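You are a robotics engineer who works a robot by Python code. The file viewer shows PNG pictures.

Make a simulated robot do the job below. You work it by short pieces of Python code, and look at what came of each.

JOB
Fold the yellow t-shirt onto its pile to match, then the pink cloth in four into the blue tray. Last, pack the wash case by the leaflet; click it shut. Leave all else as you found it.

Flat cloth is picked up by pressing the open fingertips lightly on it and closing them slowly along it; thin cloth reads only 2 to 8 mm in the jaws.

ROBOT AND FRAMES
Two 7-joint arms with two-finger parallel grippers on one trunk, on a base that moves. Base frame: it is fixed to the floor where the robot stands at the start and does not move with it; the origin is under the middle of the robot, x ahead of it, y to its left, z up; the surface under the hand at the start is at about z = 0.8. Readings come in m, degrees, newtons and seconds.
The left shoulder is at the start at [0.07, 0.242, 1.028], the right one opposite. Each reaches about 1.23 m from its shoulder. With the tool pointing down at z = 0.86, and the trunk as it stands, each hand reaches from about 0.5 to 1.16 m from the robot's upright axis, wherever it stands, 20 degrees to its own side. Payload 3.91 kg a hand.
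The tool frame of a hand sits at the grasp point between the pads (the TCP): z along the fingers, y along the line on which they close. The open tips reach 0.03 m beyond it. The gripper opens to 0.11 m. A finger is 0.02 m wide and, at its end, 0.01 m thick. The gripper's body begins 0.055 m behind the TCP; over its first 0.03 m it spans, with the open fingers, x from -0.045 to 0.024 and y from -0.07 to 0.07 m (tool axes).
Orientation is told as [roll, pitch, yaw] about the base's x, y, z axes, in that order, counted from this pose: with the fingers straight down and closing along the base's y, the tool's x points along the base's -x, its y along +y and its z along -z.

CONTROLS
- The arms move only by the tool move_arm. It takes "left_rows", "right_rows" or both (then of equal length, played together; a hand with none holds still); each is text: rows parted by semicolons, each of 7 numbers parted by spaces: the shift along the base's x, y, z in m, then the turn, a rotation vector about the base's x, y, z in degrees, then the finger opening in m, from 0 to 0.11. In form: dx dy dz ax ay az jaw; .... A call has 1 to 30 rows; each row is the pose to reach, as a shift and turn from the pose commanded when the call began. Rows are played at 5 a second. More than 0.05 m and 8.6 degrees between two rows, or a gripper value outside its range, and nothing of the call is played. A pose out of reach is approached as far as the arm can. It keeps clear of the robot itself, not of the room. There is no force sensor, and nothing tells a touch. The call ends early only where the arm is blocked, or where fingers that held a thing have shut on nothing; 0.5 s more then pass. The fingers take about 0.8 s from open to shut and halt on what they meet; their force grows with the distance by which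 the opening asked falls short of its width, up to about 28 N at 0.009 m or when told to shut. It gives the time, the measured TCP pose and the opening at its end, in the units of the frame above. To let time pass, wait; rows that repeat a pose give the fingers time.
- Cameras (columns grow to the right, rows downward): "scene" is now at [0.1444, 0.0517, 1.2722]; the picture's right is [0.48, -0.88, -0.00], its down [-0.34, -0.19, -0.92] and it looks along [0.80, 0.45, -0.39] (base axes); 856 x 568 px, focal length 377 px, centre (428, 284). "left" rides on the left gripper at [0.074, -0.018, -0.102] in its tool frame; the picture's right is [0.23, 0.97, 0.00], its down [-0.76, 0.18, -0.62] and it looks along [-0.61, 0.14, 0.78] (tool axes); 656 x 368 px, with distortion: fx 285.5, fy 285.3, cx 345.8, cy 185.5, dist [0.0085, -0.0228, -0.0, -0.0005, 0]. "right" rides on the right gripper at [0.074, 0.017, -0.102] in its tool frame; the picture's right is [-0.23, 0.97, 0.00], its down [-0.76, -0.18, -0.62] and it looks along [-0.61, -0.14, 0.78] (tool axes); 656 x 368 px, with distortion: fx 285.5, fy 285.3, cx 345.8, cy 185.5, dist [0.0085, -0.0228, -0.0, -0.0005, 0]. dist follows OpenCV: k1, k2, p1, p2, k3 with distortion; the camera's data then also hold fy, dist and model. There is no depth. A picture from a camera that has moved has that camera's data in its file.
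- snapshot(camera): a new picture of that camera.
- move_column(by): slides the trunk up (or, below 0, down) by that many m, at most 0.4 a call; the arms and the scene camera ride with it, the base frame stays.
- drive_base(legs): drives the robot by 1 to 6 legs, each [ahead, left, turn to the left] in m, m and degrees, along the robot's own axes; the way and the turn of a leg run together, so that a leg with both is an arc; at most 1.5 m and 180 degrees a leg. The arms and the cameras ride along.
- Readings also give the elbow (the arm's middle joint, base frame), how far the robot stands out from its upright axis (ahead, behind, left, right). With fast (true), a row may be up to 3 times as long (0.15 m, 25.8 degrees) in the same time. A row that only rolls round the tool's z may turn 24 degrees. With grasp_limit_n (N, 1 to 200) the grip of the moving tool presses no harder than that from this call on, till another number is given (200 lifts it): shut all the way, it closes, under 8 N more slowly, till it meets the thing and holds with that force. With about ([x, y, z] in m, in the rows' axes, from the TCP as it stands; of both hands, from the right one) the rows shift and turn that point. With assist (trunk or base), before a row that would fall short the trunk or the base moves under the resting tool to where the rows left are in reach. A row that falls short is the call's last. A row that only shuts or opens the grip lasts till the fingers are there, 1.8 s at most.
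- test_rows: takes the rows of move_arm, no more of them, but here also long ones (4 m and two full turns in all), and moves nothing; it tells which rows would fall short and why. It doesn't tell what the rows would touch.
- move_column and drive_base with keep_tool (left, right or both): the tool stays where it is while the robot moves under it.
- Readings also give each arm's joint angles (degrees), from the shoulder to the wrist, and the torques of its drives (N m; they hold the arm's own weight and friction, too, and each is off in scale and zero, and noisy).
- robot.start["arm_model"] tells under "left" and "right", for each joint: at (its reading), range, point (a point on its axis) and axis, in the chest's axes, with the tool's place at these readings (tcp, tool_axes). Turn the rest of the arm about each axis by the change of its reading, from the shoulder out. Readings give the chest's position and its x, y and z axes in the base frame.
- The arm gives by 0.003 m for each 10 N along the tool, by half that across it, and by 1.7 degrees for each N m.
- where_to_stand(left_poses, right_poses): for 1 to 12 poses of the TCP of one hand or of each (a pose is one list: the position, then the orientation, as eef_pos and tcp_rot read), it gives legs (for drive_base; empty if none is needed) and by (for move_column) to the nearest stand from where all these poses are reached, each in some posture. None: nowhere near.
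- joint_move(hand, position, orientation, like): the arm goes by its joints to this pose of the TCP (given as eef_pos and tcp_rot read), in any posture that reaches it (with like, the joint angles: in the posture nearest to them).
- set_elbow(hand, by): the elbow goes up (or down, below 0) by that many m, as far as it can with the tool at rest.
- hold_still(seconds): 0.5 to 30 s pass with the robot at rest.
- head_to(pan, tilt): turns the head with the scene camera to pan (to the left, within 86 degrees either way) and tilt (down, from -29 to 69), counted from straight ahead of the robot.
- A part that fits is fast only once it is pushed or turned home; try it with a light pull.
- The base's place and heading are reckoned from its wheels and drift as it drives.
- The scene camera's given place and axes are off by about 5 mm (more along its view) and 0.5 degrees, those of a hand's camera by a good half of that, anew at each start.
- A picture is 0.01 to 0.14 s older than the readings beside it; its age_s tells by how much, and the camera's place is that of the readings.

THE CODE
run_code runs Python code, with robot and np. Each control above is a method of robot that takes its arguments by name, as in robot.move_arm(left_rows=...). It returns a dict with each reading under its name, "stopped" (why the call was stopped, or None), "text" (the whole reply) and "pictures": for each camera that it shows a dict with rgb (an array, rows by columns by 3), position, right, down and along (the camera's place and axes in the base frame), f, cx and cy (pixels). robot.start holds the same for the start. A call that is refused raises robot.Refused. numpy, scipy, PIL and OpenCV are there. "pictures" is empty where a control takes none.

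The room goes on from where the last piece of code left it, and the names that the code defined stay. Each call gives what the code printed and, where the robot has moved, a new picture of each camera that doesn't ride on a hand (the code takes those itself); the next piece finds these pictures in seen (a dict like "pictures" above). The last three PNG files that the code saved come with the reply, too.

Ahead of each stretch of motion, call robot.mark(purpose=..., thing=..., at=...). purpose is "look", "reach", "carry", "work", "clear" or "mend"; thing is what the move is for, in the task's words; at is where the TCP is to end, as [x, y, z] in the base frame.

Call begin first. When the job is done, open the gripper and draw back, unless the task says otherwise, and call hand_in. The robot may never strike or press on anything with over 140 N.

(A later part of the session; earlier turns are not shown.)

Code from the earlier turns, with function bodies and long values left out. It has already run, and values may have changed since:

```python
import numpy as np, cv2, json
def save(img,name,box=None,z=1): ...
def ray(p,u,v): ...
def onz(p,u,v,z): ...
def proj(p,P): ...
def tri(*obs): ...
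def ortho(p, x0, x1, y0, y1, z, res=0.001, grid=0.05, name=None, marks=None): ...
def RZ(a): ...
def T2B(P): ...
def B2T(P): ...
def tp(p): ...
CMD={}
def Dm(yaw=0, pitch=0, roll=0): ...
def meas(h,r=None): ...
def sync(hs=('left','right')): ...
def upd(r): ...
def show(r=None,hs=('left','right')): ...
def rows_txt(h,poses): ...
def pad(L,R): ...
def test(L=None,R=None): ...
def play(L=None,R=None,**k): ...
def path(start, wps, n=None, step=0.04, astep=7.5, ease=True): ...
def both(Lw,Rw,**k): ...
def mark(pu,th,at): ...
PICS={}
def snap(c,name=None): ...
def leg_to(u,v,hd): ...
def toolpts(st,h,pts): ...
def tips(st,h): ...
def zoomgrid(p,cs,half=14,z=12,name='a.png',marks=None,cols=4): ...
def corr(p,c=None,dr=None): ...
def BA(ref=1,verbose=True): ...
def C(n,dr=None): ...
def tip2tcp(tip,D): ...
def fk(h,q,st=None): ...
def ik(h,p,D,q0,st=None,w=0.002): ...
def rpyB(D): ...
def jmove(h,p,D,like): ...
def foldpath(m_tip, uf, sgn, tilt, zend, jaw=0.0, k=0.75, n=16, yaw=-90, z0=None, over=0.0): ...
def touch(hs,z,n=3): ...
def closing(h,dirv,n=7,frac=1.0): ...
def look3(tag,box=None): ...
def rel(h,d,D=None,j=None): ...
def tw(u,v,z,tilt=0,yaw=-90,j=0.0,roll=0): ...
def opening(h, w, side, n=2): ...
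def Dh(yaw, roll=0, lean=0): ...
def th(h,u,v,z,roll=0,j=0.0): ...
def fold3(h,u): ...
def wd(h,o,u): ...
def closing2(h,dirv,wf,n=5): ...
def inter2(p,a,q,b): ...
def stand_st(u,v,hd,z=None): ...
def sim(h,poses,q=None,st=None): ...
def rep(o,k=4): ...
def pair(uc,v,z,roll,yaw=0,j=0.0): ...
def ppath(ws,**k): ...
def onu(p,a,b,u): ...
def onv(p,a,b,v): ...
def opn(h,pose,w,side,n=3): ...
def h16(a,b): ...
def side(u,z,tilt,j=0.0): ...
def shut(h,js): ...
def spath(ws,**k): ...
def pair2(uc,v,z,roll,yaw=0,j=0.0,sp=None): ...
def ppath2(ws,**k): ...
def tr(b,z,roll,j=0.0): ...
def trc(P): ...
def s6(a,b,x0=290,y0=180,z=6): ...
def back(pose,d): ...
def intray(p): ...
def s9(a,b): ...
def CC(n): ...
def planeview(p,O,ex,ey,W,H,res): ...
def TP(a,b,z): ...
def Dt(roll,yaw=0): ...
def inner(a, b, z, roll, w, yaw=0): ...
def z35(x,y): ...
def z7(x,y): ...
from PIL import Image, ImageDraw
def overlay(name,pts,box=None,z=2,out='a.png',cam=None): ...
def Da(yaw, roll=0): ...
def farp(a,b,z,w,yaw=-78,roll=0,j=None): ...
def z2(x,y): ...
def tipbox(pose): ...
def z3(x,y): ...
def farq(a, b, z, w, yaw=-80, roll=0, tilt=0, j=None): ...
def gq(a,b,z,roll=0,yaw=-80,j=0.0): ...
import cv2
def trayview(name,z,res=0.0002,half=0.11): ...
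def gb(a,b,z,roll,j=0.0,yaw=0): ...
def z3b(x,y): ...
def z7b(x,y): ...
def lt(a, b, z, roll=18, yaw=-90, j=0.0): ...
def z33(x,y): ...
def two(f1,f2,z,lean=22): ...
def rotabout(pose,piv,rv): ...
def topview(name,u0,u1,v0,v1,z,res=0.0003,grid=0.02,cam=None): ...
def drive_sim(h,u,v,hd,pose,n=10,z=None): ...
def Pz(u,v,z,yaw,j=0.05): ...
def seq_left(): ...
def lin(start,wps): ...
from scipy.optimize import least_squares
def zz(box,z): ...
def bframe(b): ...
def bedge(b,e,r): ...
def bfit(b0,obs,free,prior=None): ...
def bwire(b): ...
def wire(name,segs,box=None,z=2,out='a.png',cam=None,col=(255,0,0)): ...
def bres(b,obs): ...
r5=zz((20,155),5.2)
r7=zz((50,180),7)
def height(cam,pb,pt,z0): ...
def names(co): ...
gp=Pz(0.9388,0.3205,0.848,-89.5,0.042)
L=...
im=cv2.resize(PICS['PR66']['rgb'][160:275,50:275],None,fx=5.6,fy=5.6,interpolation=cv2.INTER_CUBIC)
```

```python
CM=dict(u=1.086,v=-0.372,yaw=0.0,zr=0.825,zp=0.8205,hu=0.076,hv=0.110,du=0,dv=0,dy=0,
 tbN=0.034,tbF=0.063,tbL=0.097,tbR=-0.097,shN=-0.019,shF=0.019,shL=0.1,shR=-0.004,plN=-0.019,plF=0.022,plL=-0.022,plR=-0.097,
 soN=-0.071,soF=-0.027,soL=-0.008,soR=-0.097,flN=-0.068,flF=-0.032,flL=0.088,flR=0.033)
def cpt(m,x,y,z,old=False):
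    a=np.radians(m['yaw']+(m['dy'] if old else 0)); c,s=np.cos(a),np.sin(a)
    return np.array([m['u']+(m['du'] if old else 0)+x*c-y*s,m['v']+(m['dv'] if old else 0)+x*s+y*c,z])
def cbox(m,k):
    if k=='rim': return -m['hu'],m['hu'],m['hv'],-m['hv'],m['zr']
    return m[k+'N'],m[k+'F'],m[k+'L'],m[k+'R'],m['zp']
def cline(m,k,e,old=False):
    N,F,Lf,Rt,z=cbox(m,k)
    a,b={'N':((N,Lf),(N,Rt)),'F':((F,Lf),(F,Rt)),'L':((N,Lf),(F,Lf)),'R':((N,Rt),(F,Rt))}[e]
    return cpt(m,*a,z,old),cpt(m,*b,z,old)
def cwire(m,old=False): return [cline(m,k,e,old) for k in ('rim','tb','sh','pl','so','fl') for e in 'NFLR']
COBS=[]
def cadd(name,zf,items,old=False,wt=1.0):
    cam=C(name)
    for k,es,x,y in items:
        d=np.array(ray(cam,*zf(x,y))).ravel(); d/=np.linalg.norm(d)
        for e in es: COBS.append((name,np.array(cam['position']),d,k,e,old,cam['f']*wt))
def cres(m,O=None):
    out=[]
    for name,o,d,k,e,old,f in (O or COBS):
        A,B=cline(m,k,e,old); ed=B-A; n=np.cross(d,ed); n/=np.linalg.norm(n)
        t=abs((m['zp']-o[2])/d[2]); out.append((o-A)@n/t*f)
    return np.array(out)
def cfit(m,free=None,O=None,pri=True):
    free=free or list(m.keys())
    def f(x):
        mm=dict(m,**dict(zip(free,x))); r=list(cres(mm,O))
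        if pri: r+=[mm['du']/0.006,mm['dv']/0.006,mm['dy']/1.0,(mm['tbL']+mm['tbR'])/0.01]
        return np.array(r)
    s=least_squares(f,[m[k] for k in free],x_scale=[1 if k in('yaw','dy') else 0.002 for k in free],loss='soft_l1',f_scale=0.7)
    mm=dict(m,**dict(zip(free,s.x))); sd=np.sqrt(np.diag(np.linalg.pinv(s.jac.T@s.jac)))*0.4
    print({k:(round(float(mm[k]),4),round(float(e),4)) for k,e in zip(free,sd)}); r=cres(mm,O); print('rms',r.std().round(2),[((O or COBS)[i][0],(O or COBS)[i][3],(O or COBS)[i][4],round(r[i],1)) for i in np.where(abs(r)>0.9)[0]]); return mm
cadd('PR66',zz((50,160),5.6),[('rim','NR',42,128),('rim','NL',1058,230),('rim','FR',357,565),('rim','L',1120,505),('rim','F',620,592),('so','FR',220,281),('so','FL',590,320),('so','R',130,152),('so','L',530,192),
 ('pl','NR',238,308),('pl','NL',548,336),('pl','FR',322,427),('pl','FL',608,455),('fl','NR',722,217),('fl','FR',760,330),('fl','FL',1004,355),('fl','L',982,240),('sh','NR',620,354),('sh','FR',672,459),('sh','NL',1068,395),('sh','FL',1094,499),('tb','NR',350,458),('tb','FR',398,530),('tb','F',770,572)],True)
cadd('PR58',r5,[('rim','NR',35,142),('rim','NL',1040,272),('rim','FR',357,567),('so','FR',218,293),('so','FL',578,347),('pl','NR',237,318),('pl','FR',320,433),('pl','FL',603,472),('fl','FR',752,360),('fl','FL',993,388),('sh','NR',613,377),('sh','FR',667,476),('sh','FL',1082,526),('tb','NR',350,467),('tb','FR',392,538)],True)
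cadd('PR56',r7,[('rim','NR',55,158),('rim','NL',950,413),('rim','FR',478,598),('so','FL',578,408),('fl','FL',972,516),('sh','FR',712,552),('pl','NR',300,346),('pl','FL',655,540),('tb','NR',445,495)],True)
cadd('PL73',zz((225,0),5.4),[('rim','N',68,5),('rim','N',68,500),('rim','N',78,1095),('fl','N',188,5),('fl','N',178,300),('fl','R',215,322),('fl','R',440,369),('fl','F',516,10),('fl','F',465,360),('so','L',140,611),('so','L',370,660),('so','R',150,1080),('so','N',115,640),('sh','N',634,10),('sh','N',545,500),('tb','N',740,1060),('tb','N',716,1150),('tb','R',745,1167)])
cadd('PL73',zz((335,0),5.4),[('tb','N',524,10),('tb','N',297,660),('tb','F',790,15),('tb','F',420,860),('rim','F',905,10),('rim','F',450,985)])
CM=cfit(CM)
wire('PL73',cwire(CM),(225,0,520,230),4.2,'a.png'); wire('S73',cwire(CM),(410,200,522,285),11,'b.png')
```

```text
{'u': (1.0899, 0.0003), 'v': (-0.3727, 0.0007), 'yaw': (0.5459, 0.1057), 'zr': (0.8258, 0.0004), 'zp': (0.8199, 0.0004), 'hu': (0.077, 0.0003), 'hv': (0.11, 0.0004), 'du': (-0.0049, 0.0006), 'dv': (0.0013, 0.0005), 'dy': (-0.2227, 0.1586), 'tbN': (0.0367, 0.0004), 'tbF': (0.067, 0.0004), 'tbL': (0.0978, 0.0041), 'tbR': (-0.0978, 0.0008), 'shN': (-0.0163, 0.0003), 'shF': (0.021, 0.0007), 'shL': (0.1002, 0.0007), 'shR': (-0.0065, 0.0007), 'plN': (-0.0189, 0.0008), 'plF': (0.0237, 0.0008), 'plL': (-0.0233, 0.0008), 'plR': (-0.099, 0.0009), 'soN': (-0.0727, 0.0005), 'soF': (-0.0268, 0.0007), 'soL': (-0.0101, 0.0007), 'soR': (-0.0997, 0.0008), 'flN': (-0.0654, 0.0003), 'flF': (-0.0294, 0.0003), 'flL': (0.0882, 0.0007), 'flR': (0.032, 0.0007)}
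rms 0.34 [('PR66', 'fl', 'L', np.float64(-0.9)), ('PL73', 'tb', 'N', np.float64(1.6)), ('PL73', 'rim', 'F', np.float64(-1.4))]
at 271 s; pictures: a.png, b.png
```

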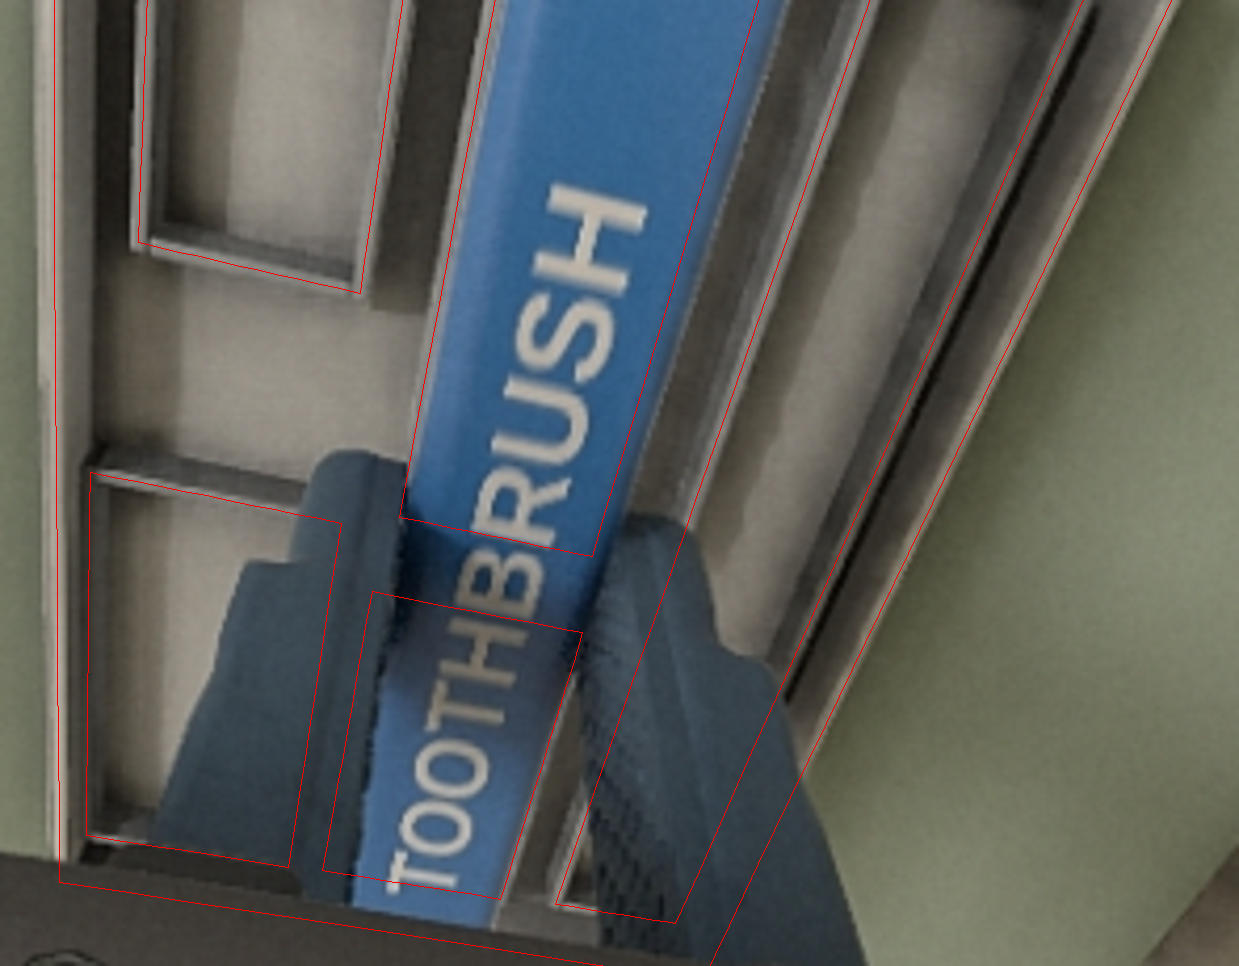

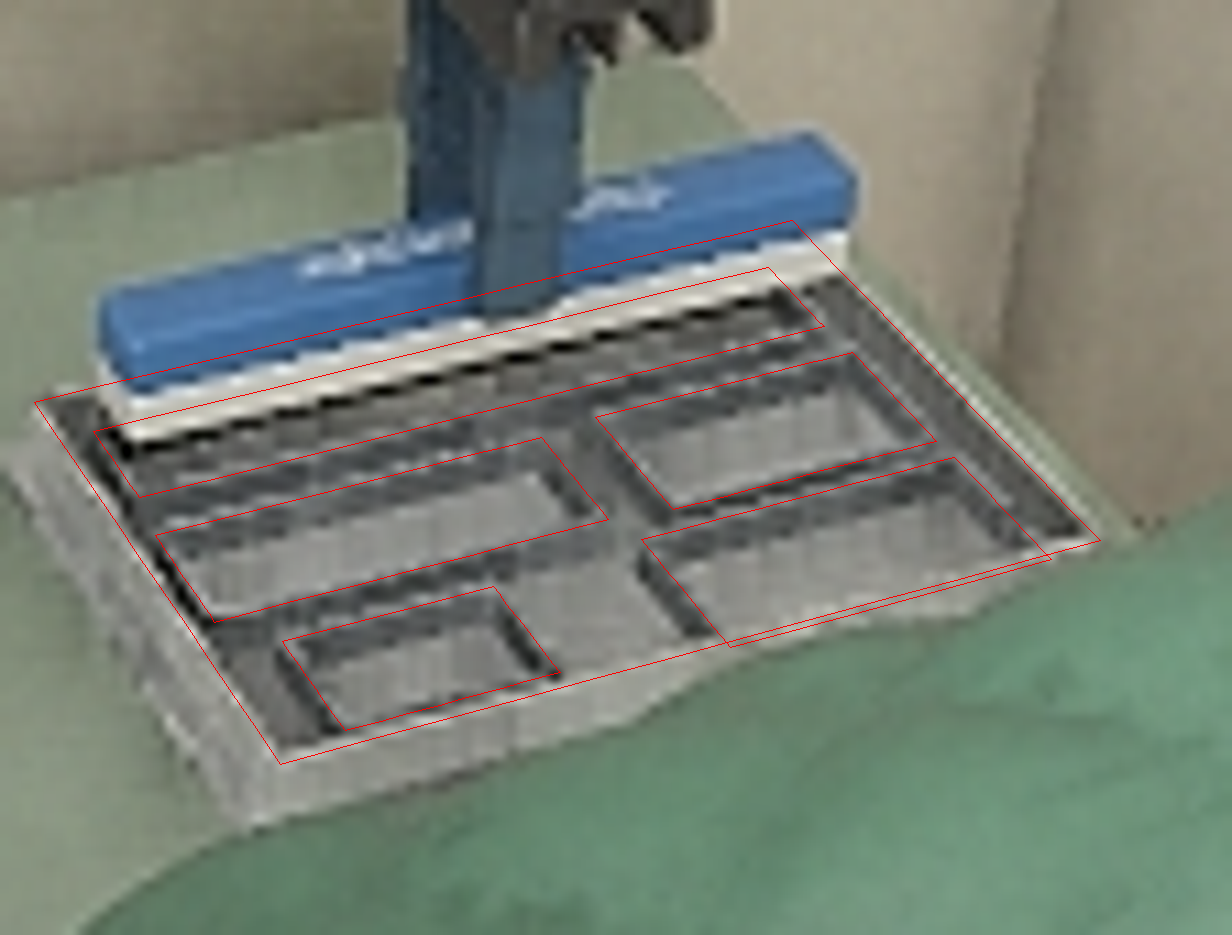

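```python
def pocket(k):
    N,F,Lf,Rt,z=cbox(CM,k); return cpt(CM,(N+F)/2,(Lf+Rt)/2,z)
P=pocket('tb'); print(P)
L=path(CMD['left'],[Pz(P[0]-0.008,P[1]+0.003,0.90,-90+CM['yaw'],0),Pz(P[0],P[1],0.877,-90+CM['yaw'],0)],n=6)
rep(sim('left',L))
if test(L,None): play(L,None)
show(hs=('left',))
snap('left','PL74'); snap('scene','S74')
wire('PL74',cwire(CM),(200,0,520,230),3.9,'a.png'); save(PICS['PL74']['rgb'],'b.png',(200,0,520,230),3.9); save(PICS['S74']['rgb'],'c.png',(410,200,522,285),11)
```

```text
[ 1.1417298  -0.37223924  0.8199073 ]
   [  91.    1. -106.   50.  101.  -77.  -22.] 0.0 [0.869 0.087 1.221]
   [  86.   -8. -106.   29.  102.  -78.  -33.] 0.0 [0.829 0.015 1.176]
   [  85.   -9. -106.   27.  102.  -78.  -35.] 0.0 [0.824 0.007 1.168]
test: every row is in reach
t 273.1 stopped None base [0.201, 0.1284, -11.7] chest [0.2139, 0.1228, 1.2262]
left p [ 1.1423 -0.3728  0.8761] err mm [ 0.5 -0.5 -0.9] rpy [ -0.2   0.5 -89.3] dang 0.6 jaw 0.0236
   q [84.5, -9.0, -104.6, 26.1, 99.6, -79.0, -34.6] tq [91.19, -3.86, 9.34, -3.29, 0.18, -0.3, -0.1] elbow [0.819 0.012 1.167]
at 273 s; pictures: scene, a.png, b.png, c.png
```

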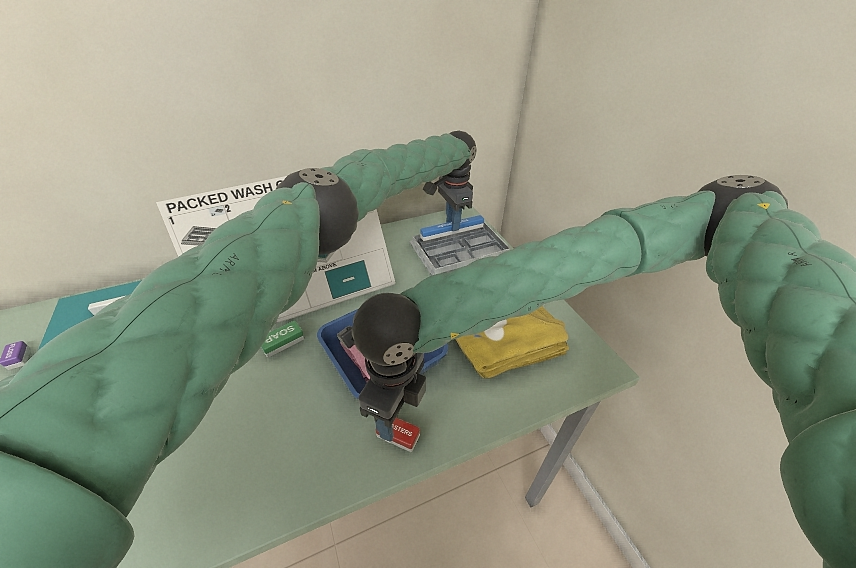

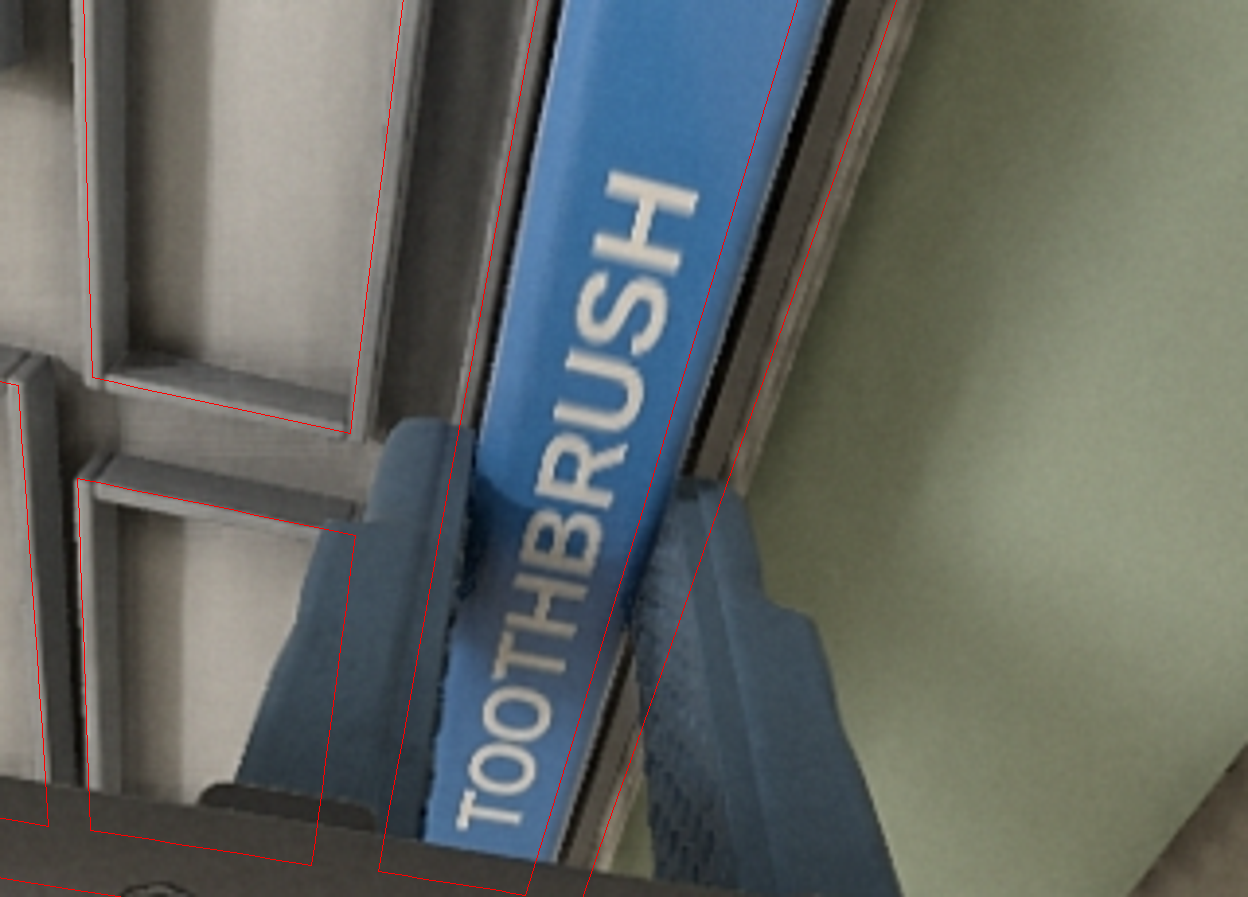

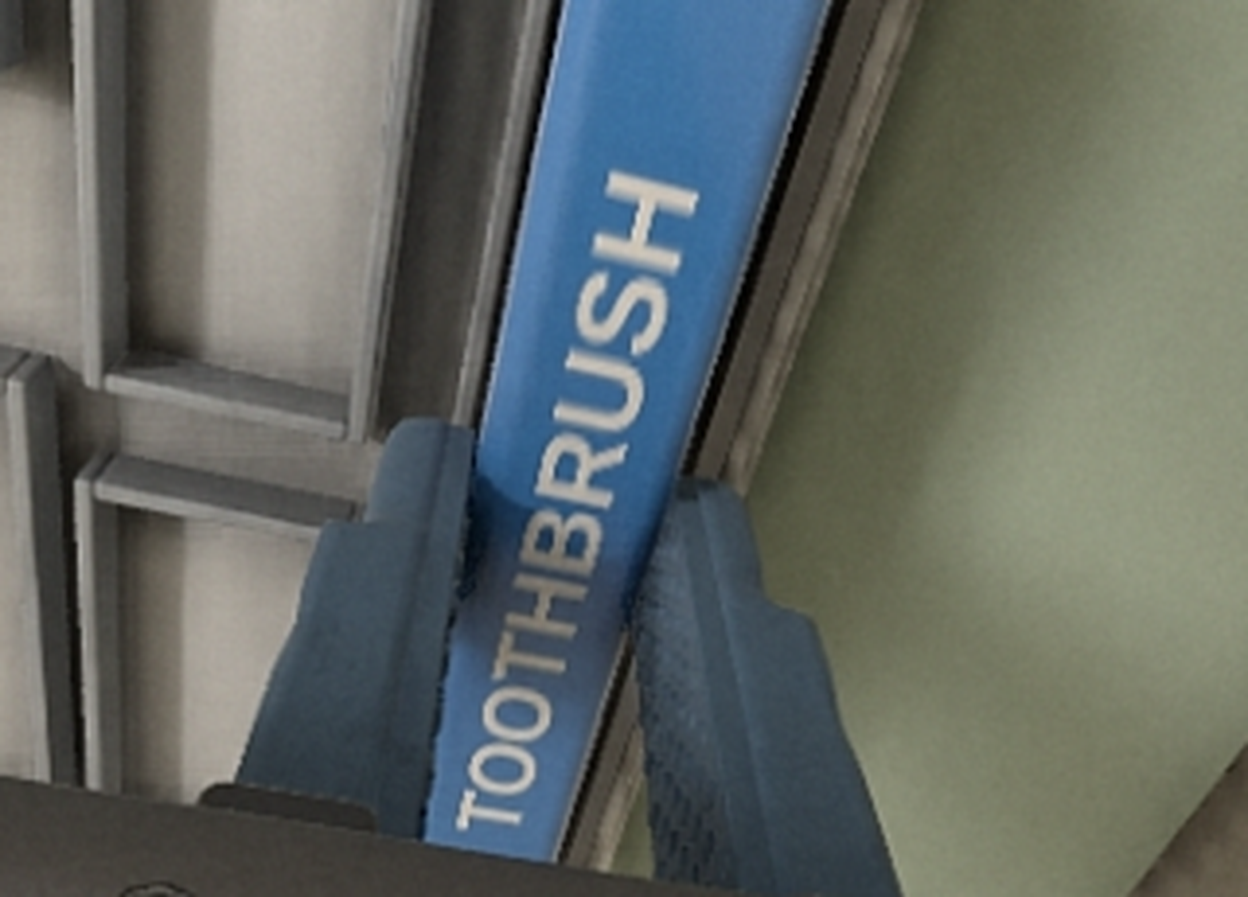

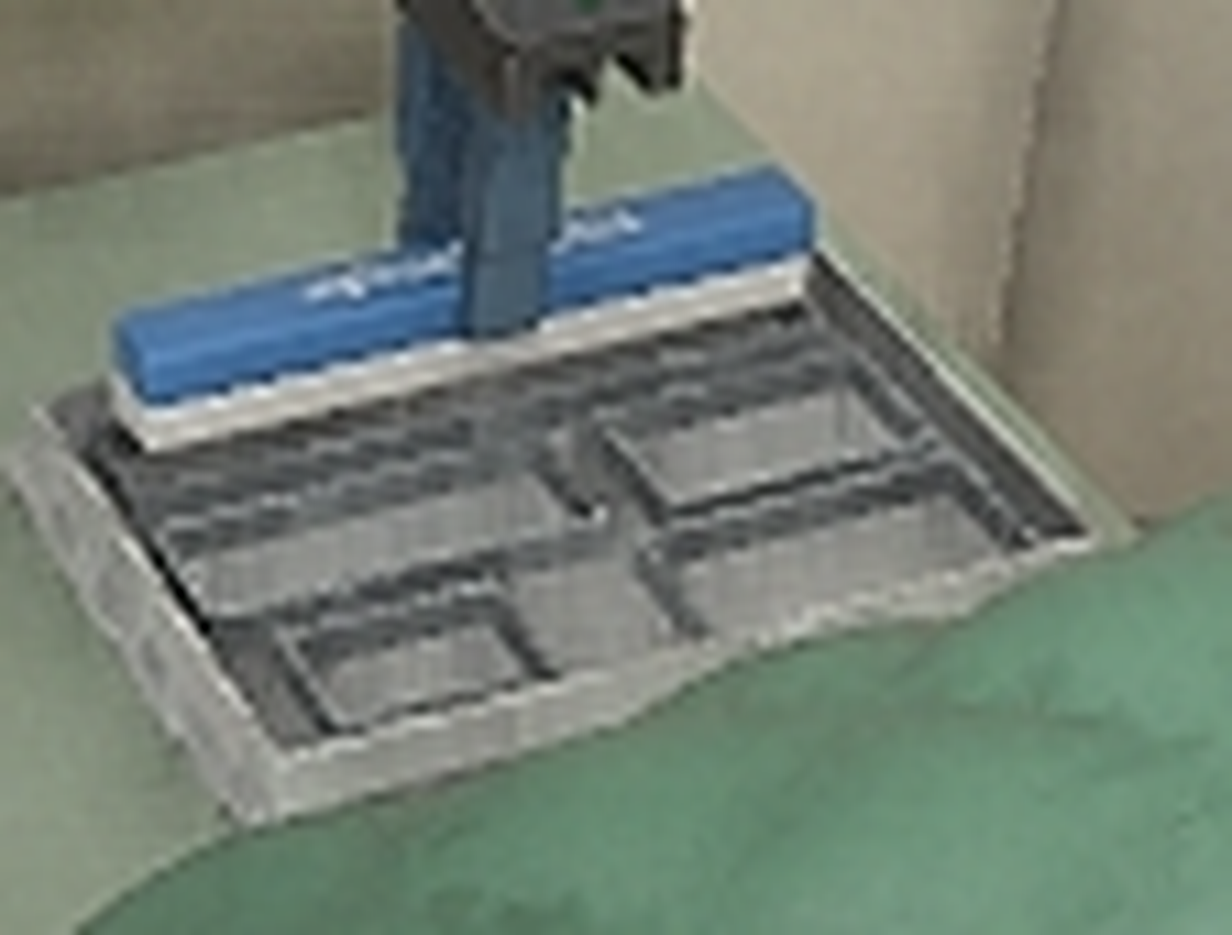

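```python
z39=zz((200,0),3.9)
cadd('PL74',z39,[('sh','N',85,10),('sh','N',94,360),('sh','R',125,386),('sh','R',335,429),('sh','F',409,10),('sh','F',358,410),('pl','L',115,491),('pl','L',310,531),('pl','N',86,500),('pl','N',97,780),('so','F',18,400),('so','F',45,770),('tb','N',538,10),('tb','N',462,410),('rim','F',905,10),('rim','F',742,470),('rim','F',592,860)])
CM=cfit(CM); P=pocket('tb'); print(P)
p,D,j=meas('left'); c=C('PL74'); zt=p[2]-0.018
T0=np.array(onz(c,*z39(456,830),zt)); H0=np.array(onz(c,*z39(610,170),zt)); H1=np.array(onz(c,*z39(700,194),zt)); T1=np.array(onz(c,*z39(517,826),zt))
print(T0,T1,H0,H1,'text centre v',(T0[1]+H0[1])/2)
for q in [(561,5),(482,420),(424,835),(828,5),(680,470),(555,858)]: print(q,np.round(onz(c,*z39(*q),zt-0.003),4))
print(p)
```

```text
{'u': (1.0904, 0.0002), 'v': (-0.3731, 0.0006), 'yaw': (0.4942, 0.0852), 'zr': (0.8254, 0.0004), 'zp': (0.8195, 0.0003), 'hu': (0.0776, 0.0002), 'hv': (0.1102, 0.0004), 'du': (-0.0046, 0.0005), 'dv': (0.0012, 0.0003), 'dy': (-0.2178, 0.1375), 'tbN': (0.0363, 0.0002), 'tbF': (0.0666, 0.0003), 'tbL': (0.0978, 0.0041), 'tbR': (-0.0978, 0.0008), 'shN': (-0.0168, 0.0002), 'shF': (0.0212, 0.0002), 'shL': (0.1004, 0.0007), 'shR': (-0.0063, 0.0006), 'plN': (-0.0183, 0.0003), 'plF': (0.0235, 0.0007), 'plL': (-0.024, 0.0006), 'plR': (-0.0991, 0.0009), 'soN': (-0.0733, 0.0004), 'soF': (-0.0274, 0.0003), 'soL': (-0.01, 0.0006), 'soR': (-0.0998, 0.0007), 'flN': (-0.0661, 0.0003), 'flF': (-0.03, 0.0003), 'flL': (0.0883, 0.0007), 'flR': (0.0322, 0.0006)}
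rms 0.4 [('PR66', 'fl', 'L', np.float64(-1.0)), ('PL73', 'tb', 'N', np.float64(1.5)), ('PL73', 'rim', 'F', np.float64(1.5)), ('PL74', 'rim', 'F', np.float64(2.0))]
[ 1.14185387 -0.3726626   0.81952625]
[ 1.13720599 -0.41922785  0.8581    ] [ 1.14578777 -0.41632678  0.8581    ] [ 1.13611617 -0.32784634  0.8581    ] [ 1.14541624 -0.32781676  0.8581    ] text centre v -0.3735370959548103
(561, 5) [ 1.1283 -0.3158  0.8551]
(482, 420) [ 1.1289 -0.3574  0.8551]
(424, 835) [ 1.133  -0.4242  0.8551]
(828, 5) [ 1.1525 -0.3098  0.8551]
(680, 470) [ 1.153  -0.3579  0.8551]
(555, 858) [ 1.1534 -0.4243  0.8551]
[ 1.14227245 -0.37276644  0.8761    ]
at 273 s; pictures: none, as the robot has not moved
```

```python
yw=-90+CM['yaw']-0.15
def down(h,u,v,yw,zs,j=0.0): return [Pz(u,v,z,yw,j) for z in zs]
L=down('left',1.1420,-0.3716,yw,(0.872,0.867,0.8635))
play(L,None); show(hs=('left',))
e=meas('left')[0][2]-CMD['left'][0][2]
if e<0.0005:
    play(down('left',1.1420,-0.3716,yw,(0.859,0.8555)),None); show(hs=('left',))
snap('left','PL75'); snap('scene','S75')
wire('PL75',cwire(CM),(200,0,520,230),3.9,'a.png'); save(PICS['S75']['rgb'],'c.png',(410,200,522,285),11)
```

```text
t 274.0 stopped None base [0.2009, 0.1284, -11.7] chest [0.2139, 0.1228, 1.2262]
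left p [ 1.1429 -0.3726  0.8636] err mm [ 0.9 -1.   0.1] rpy [ -0.1   0.5 -89.3] dang 0.6 jaw 0.0236
   q [83.5, -9.6, -104.4, 24.5, 99.1, -78.6, -35.4] tq [89.88, -3.18, 8.58, -4.27, 0.23, -0.14, -0.15] elbow [0.814 0.007 1.158]
t 274.8 stopped None base [0.2009, 0.1284, -11.7] chest [0.213, 0.1229, 1.2264]
left p [ 1.1431 -0.3726  0.8572] err mm [ 1.1 -1.   1.7] rpy [ -0.1   0.6 -89.9] dang 0.7 jaw 0.0236
   q [82.8, -10.4, -104.2, 22.7, 98.8, -78.5, -36.8] tq [80.19, -4.83, 7.22, -2.13, 0.0, -0.32, -0.13] elbow [8.090e-01 1.000e-03 1.153e+00]
at 275 s; pictures: scene, a.png, c.png
```

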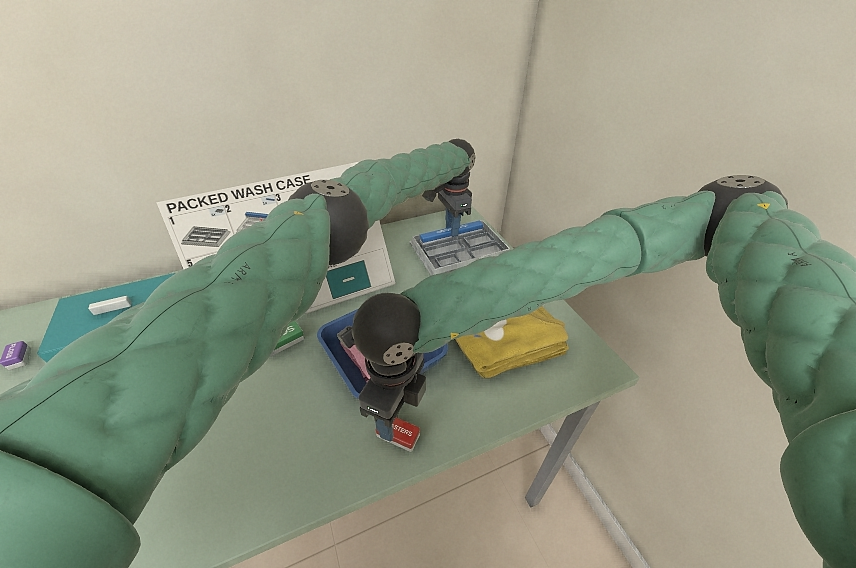

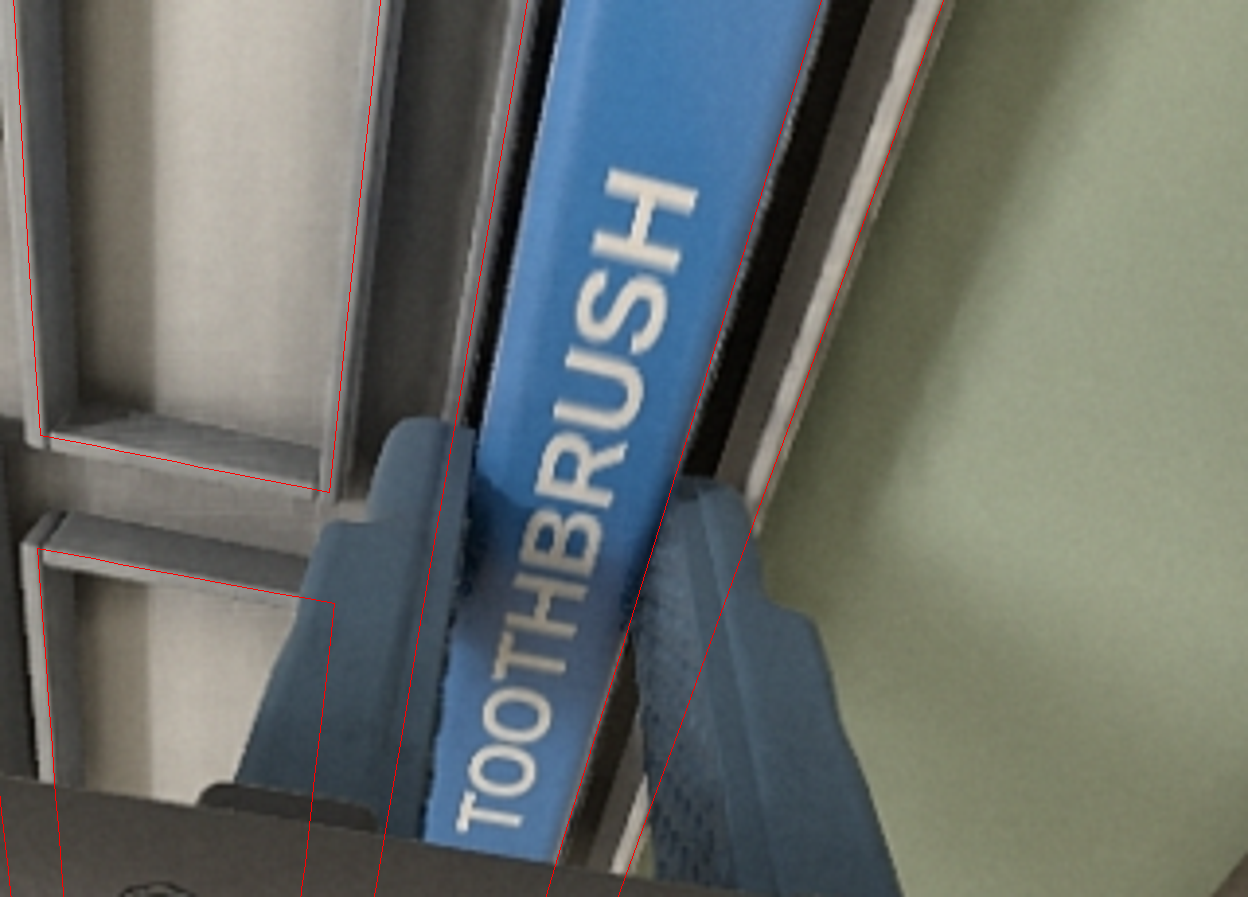

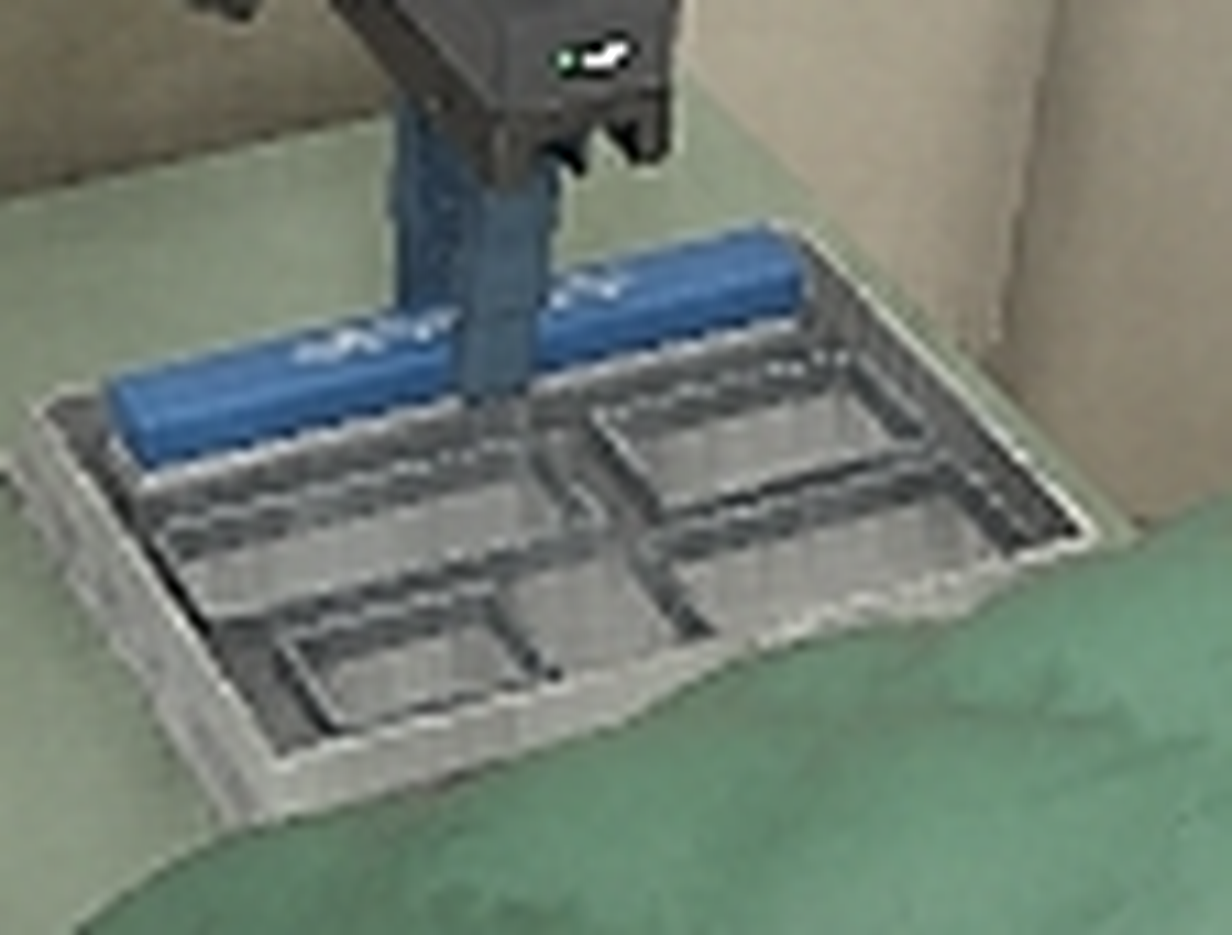

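```python
def enh(name,box,z,out,gain=1.8,off=-40):
    im=PICS[name]['rgb'][box[1]:box[3],box[0]:box[2]]; im=cv2.resize(im,None,fx=z,fy=z,interpolation=cv2.INTER_CUBIC)
    Image.fromarray(np.clip(im.astype(float)*gain+off,0,255).astype(np.uint8)).save(out)
enh('PL75',(110,0,330,215),5.5,'a.png'); enh('PL74',(110,0,330,215),5.5,'b.png')
```

```text
at 275 s; pictures: a.png, b.png
```

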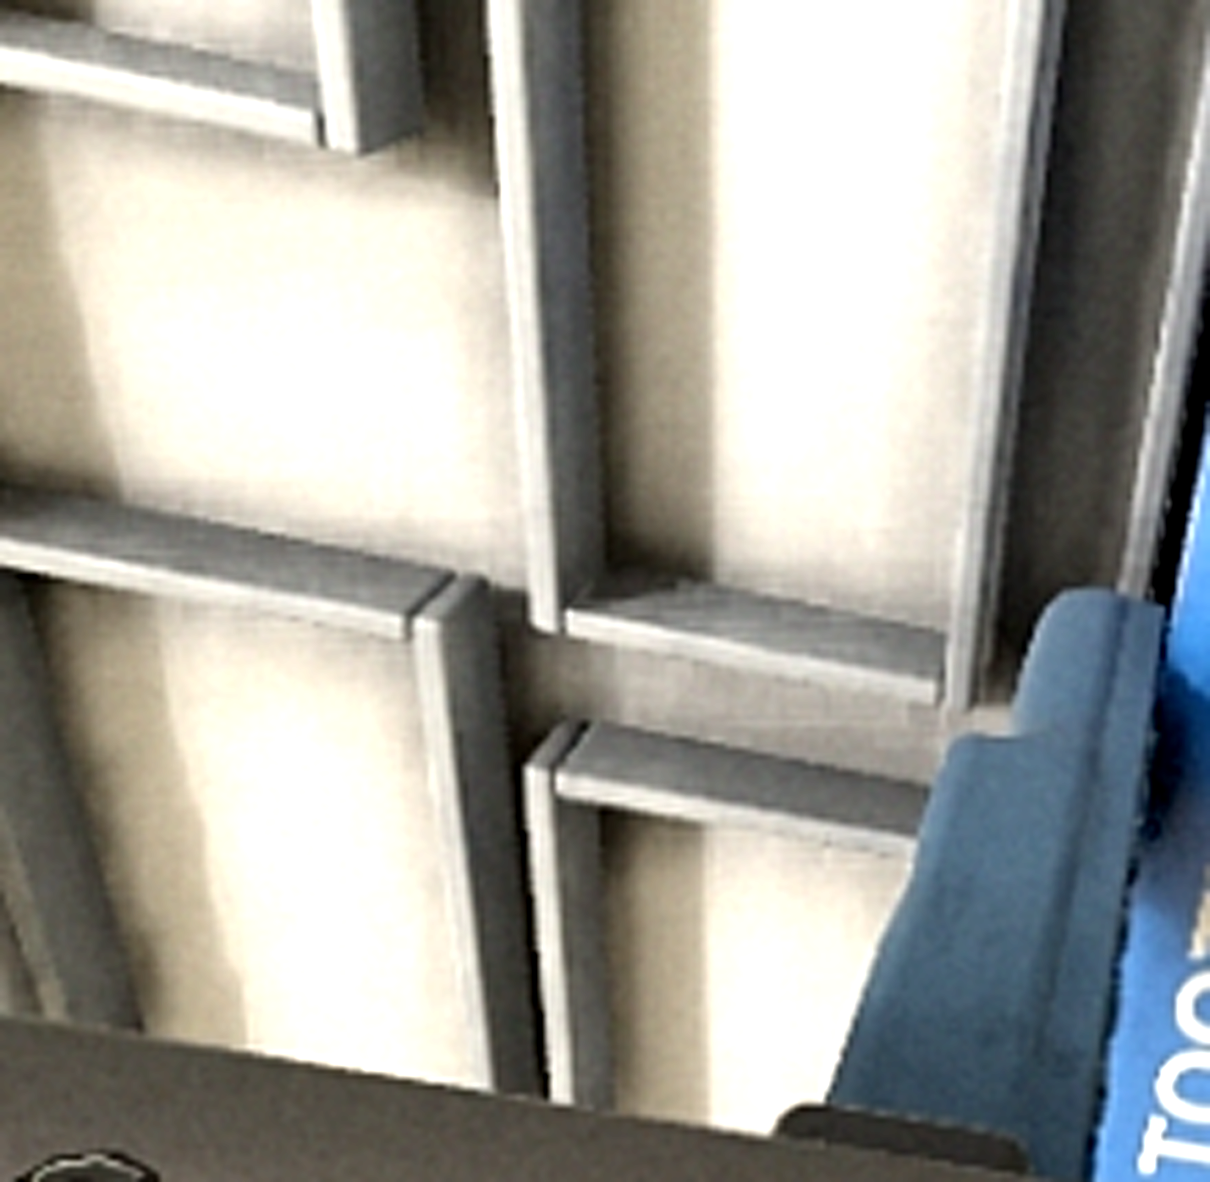

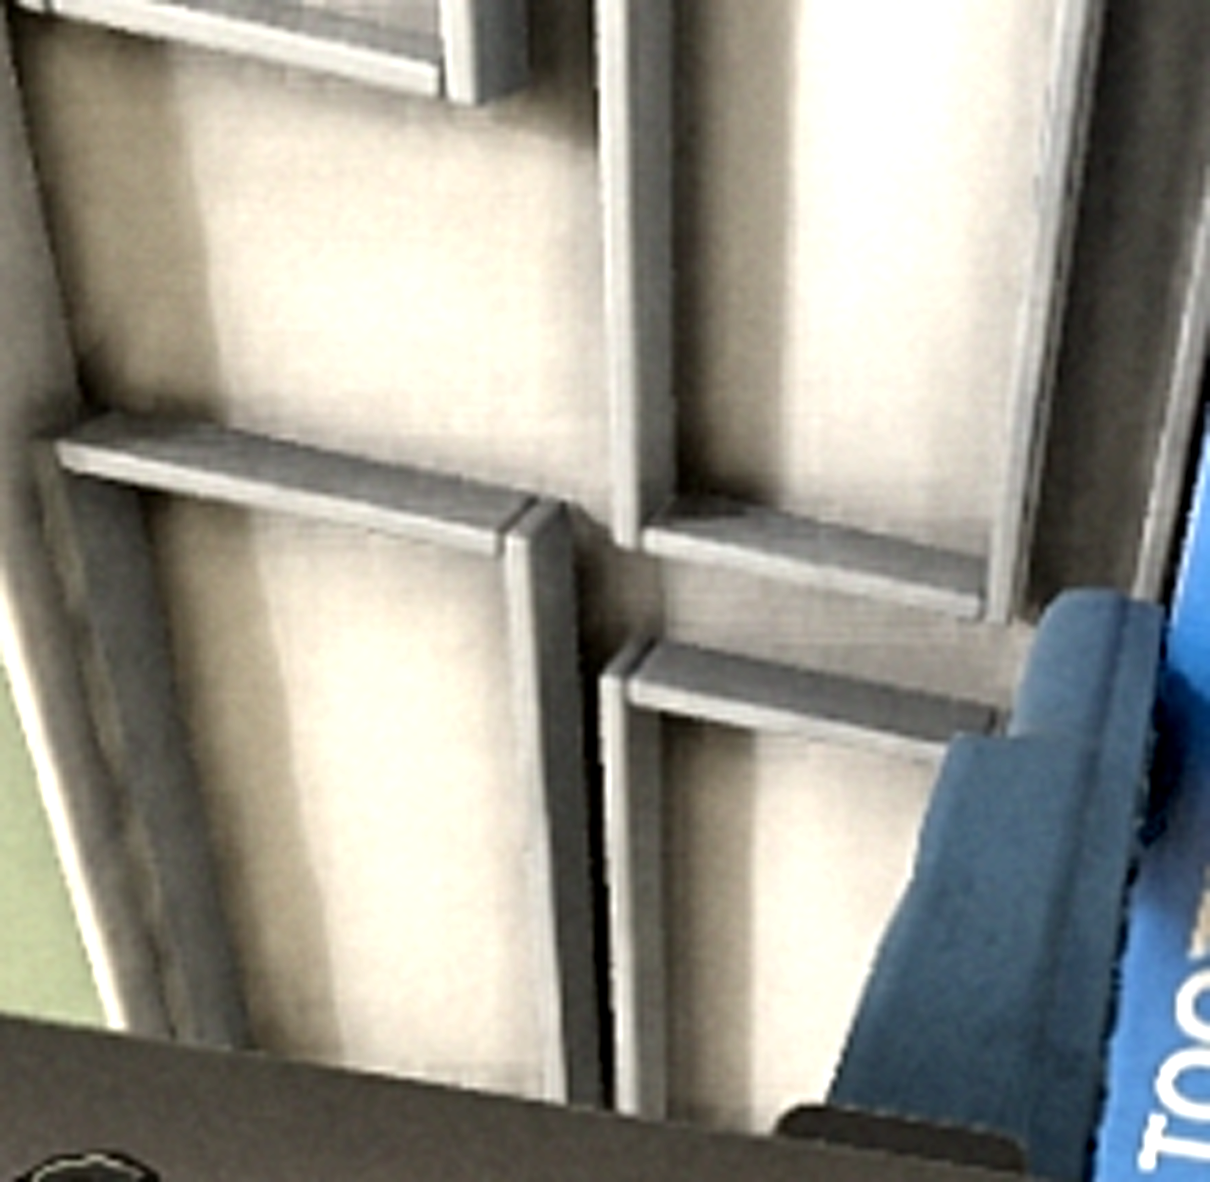

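```python
z55=zz((110,0),5.5); a54=zz((225,0),5.4)
c5,c4,c3=C('PL75'),C('PL74'),C('PL73')
print(height(c5,z55(440,618),z55(490,578),0.8195),height(c5,z55(358,152),z55(420,128),0.8195),height(c4,z55(527,535),z55(567,503),0.8195),height(c4,z55(478,105),z55(527,85),0.8195))
print(tri((c5,*z55(358,152)),(c3,*a54(474,385))),tri((c4,*z55(478,105)),(c3,*a54(474,385))))
print(tri((c5,*z55(358,152)),(c4,*z55(478,105))), tri((c5,*z55(440,618)),(c4,*z55(527,535))))
print(np.linalg.norm(np.array(onz(c5,*z55(508,300),0.8195))-np.array(onz(c5,*z55(537,300),0.8195))))
```

```text
(array([ 1.0635, -0.3825,  0.8195]), np.float64(-0.0106), np.float64(0.0005)) (array([ 1.0607, -0.3431,  0.8195]), np.float64(-0.0113), np.float64(0.0)) (array([ 1.0637, -0.3822,  0.8195]), np.float64(-0.0103), np.float64(0.0004)) (array([ 1.0614, -0.3428,  0.8195]), np.float64(-0.0114), np.float64(0.0001))
(array([ 1.06179589, -0.34185208,  0.82157426]), [0.0006, 0.0006]) (array([ 1.06170309, -0.34220636,  0.8198546 ]), [0.0005, 0.0005])
(array([ 1.06566323, -0.34026092,  0.83001253]), [0.0, 0.0]) (array([ 1.06530724, -0.3802547 ,  0.82350395]), [0.0, 0.0])
0.0024095742193909054
at 275 s; pictures: none, as the robot has not moved
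```

```python
save(PICS['PL72']['rgb'],'a.png',(425,0,585,210),5.5)
save(PICS['PL71']['rgb'],'b.png',(410,0,540,170),6.5)
save(PICS['S71']['rgb'],'c.png',(120,315,205,375),13)
```

```text
at 275 s; pictures: a.png, b.png, c.png
```

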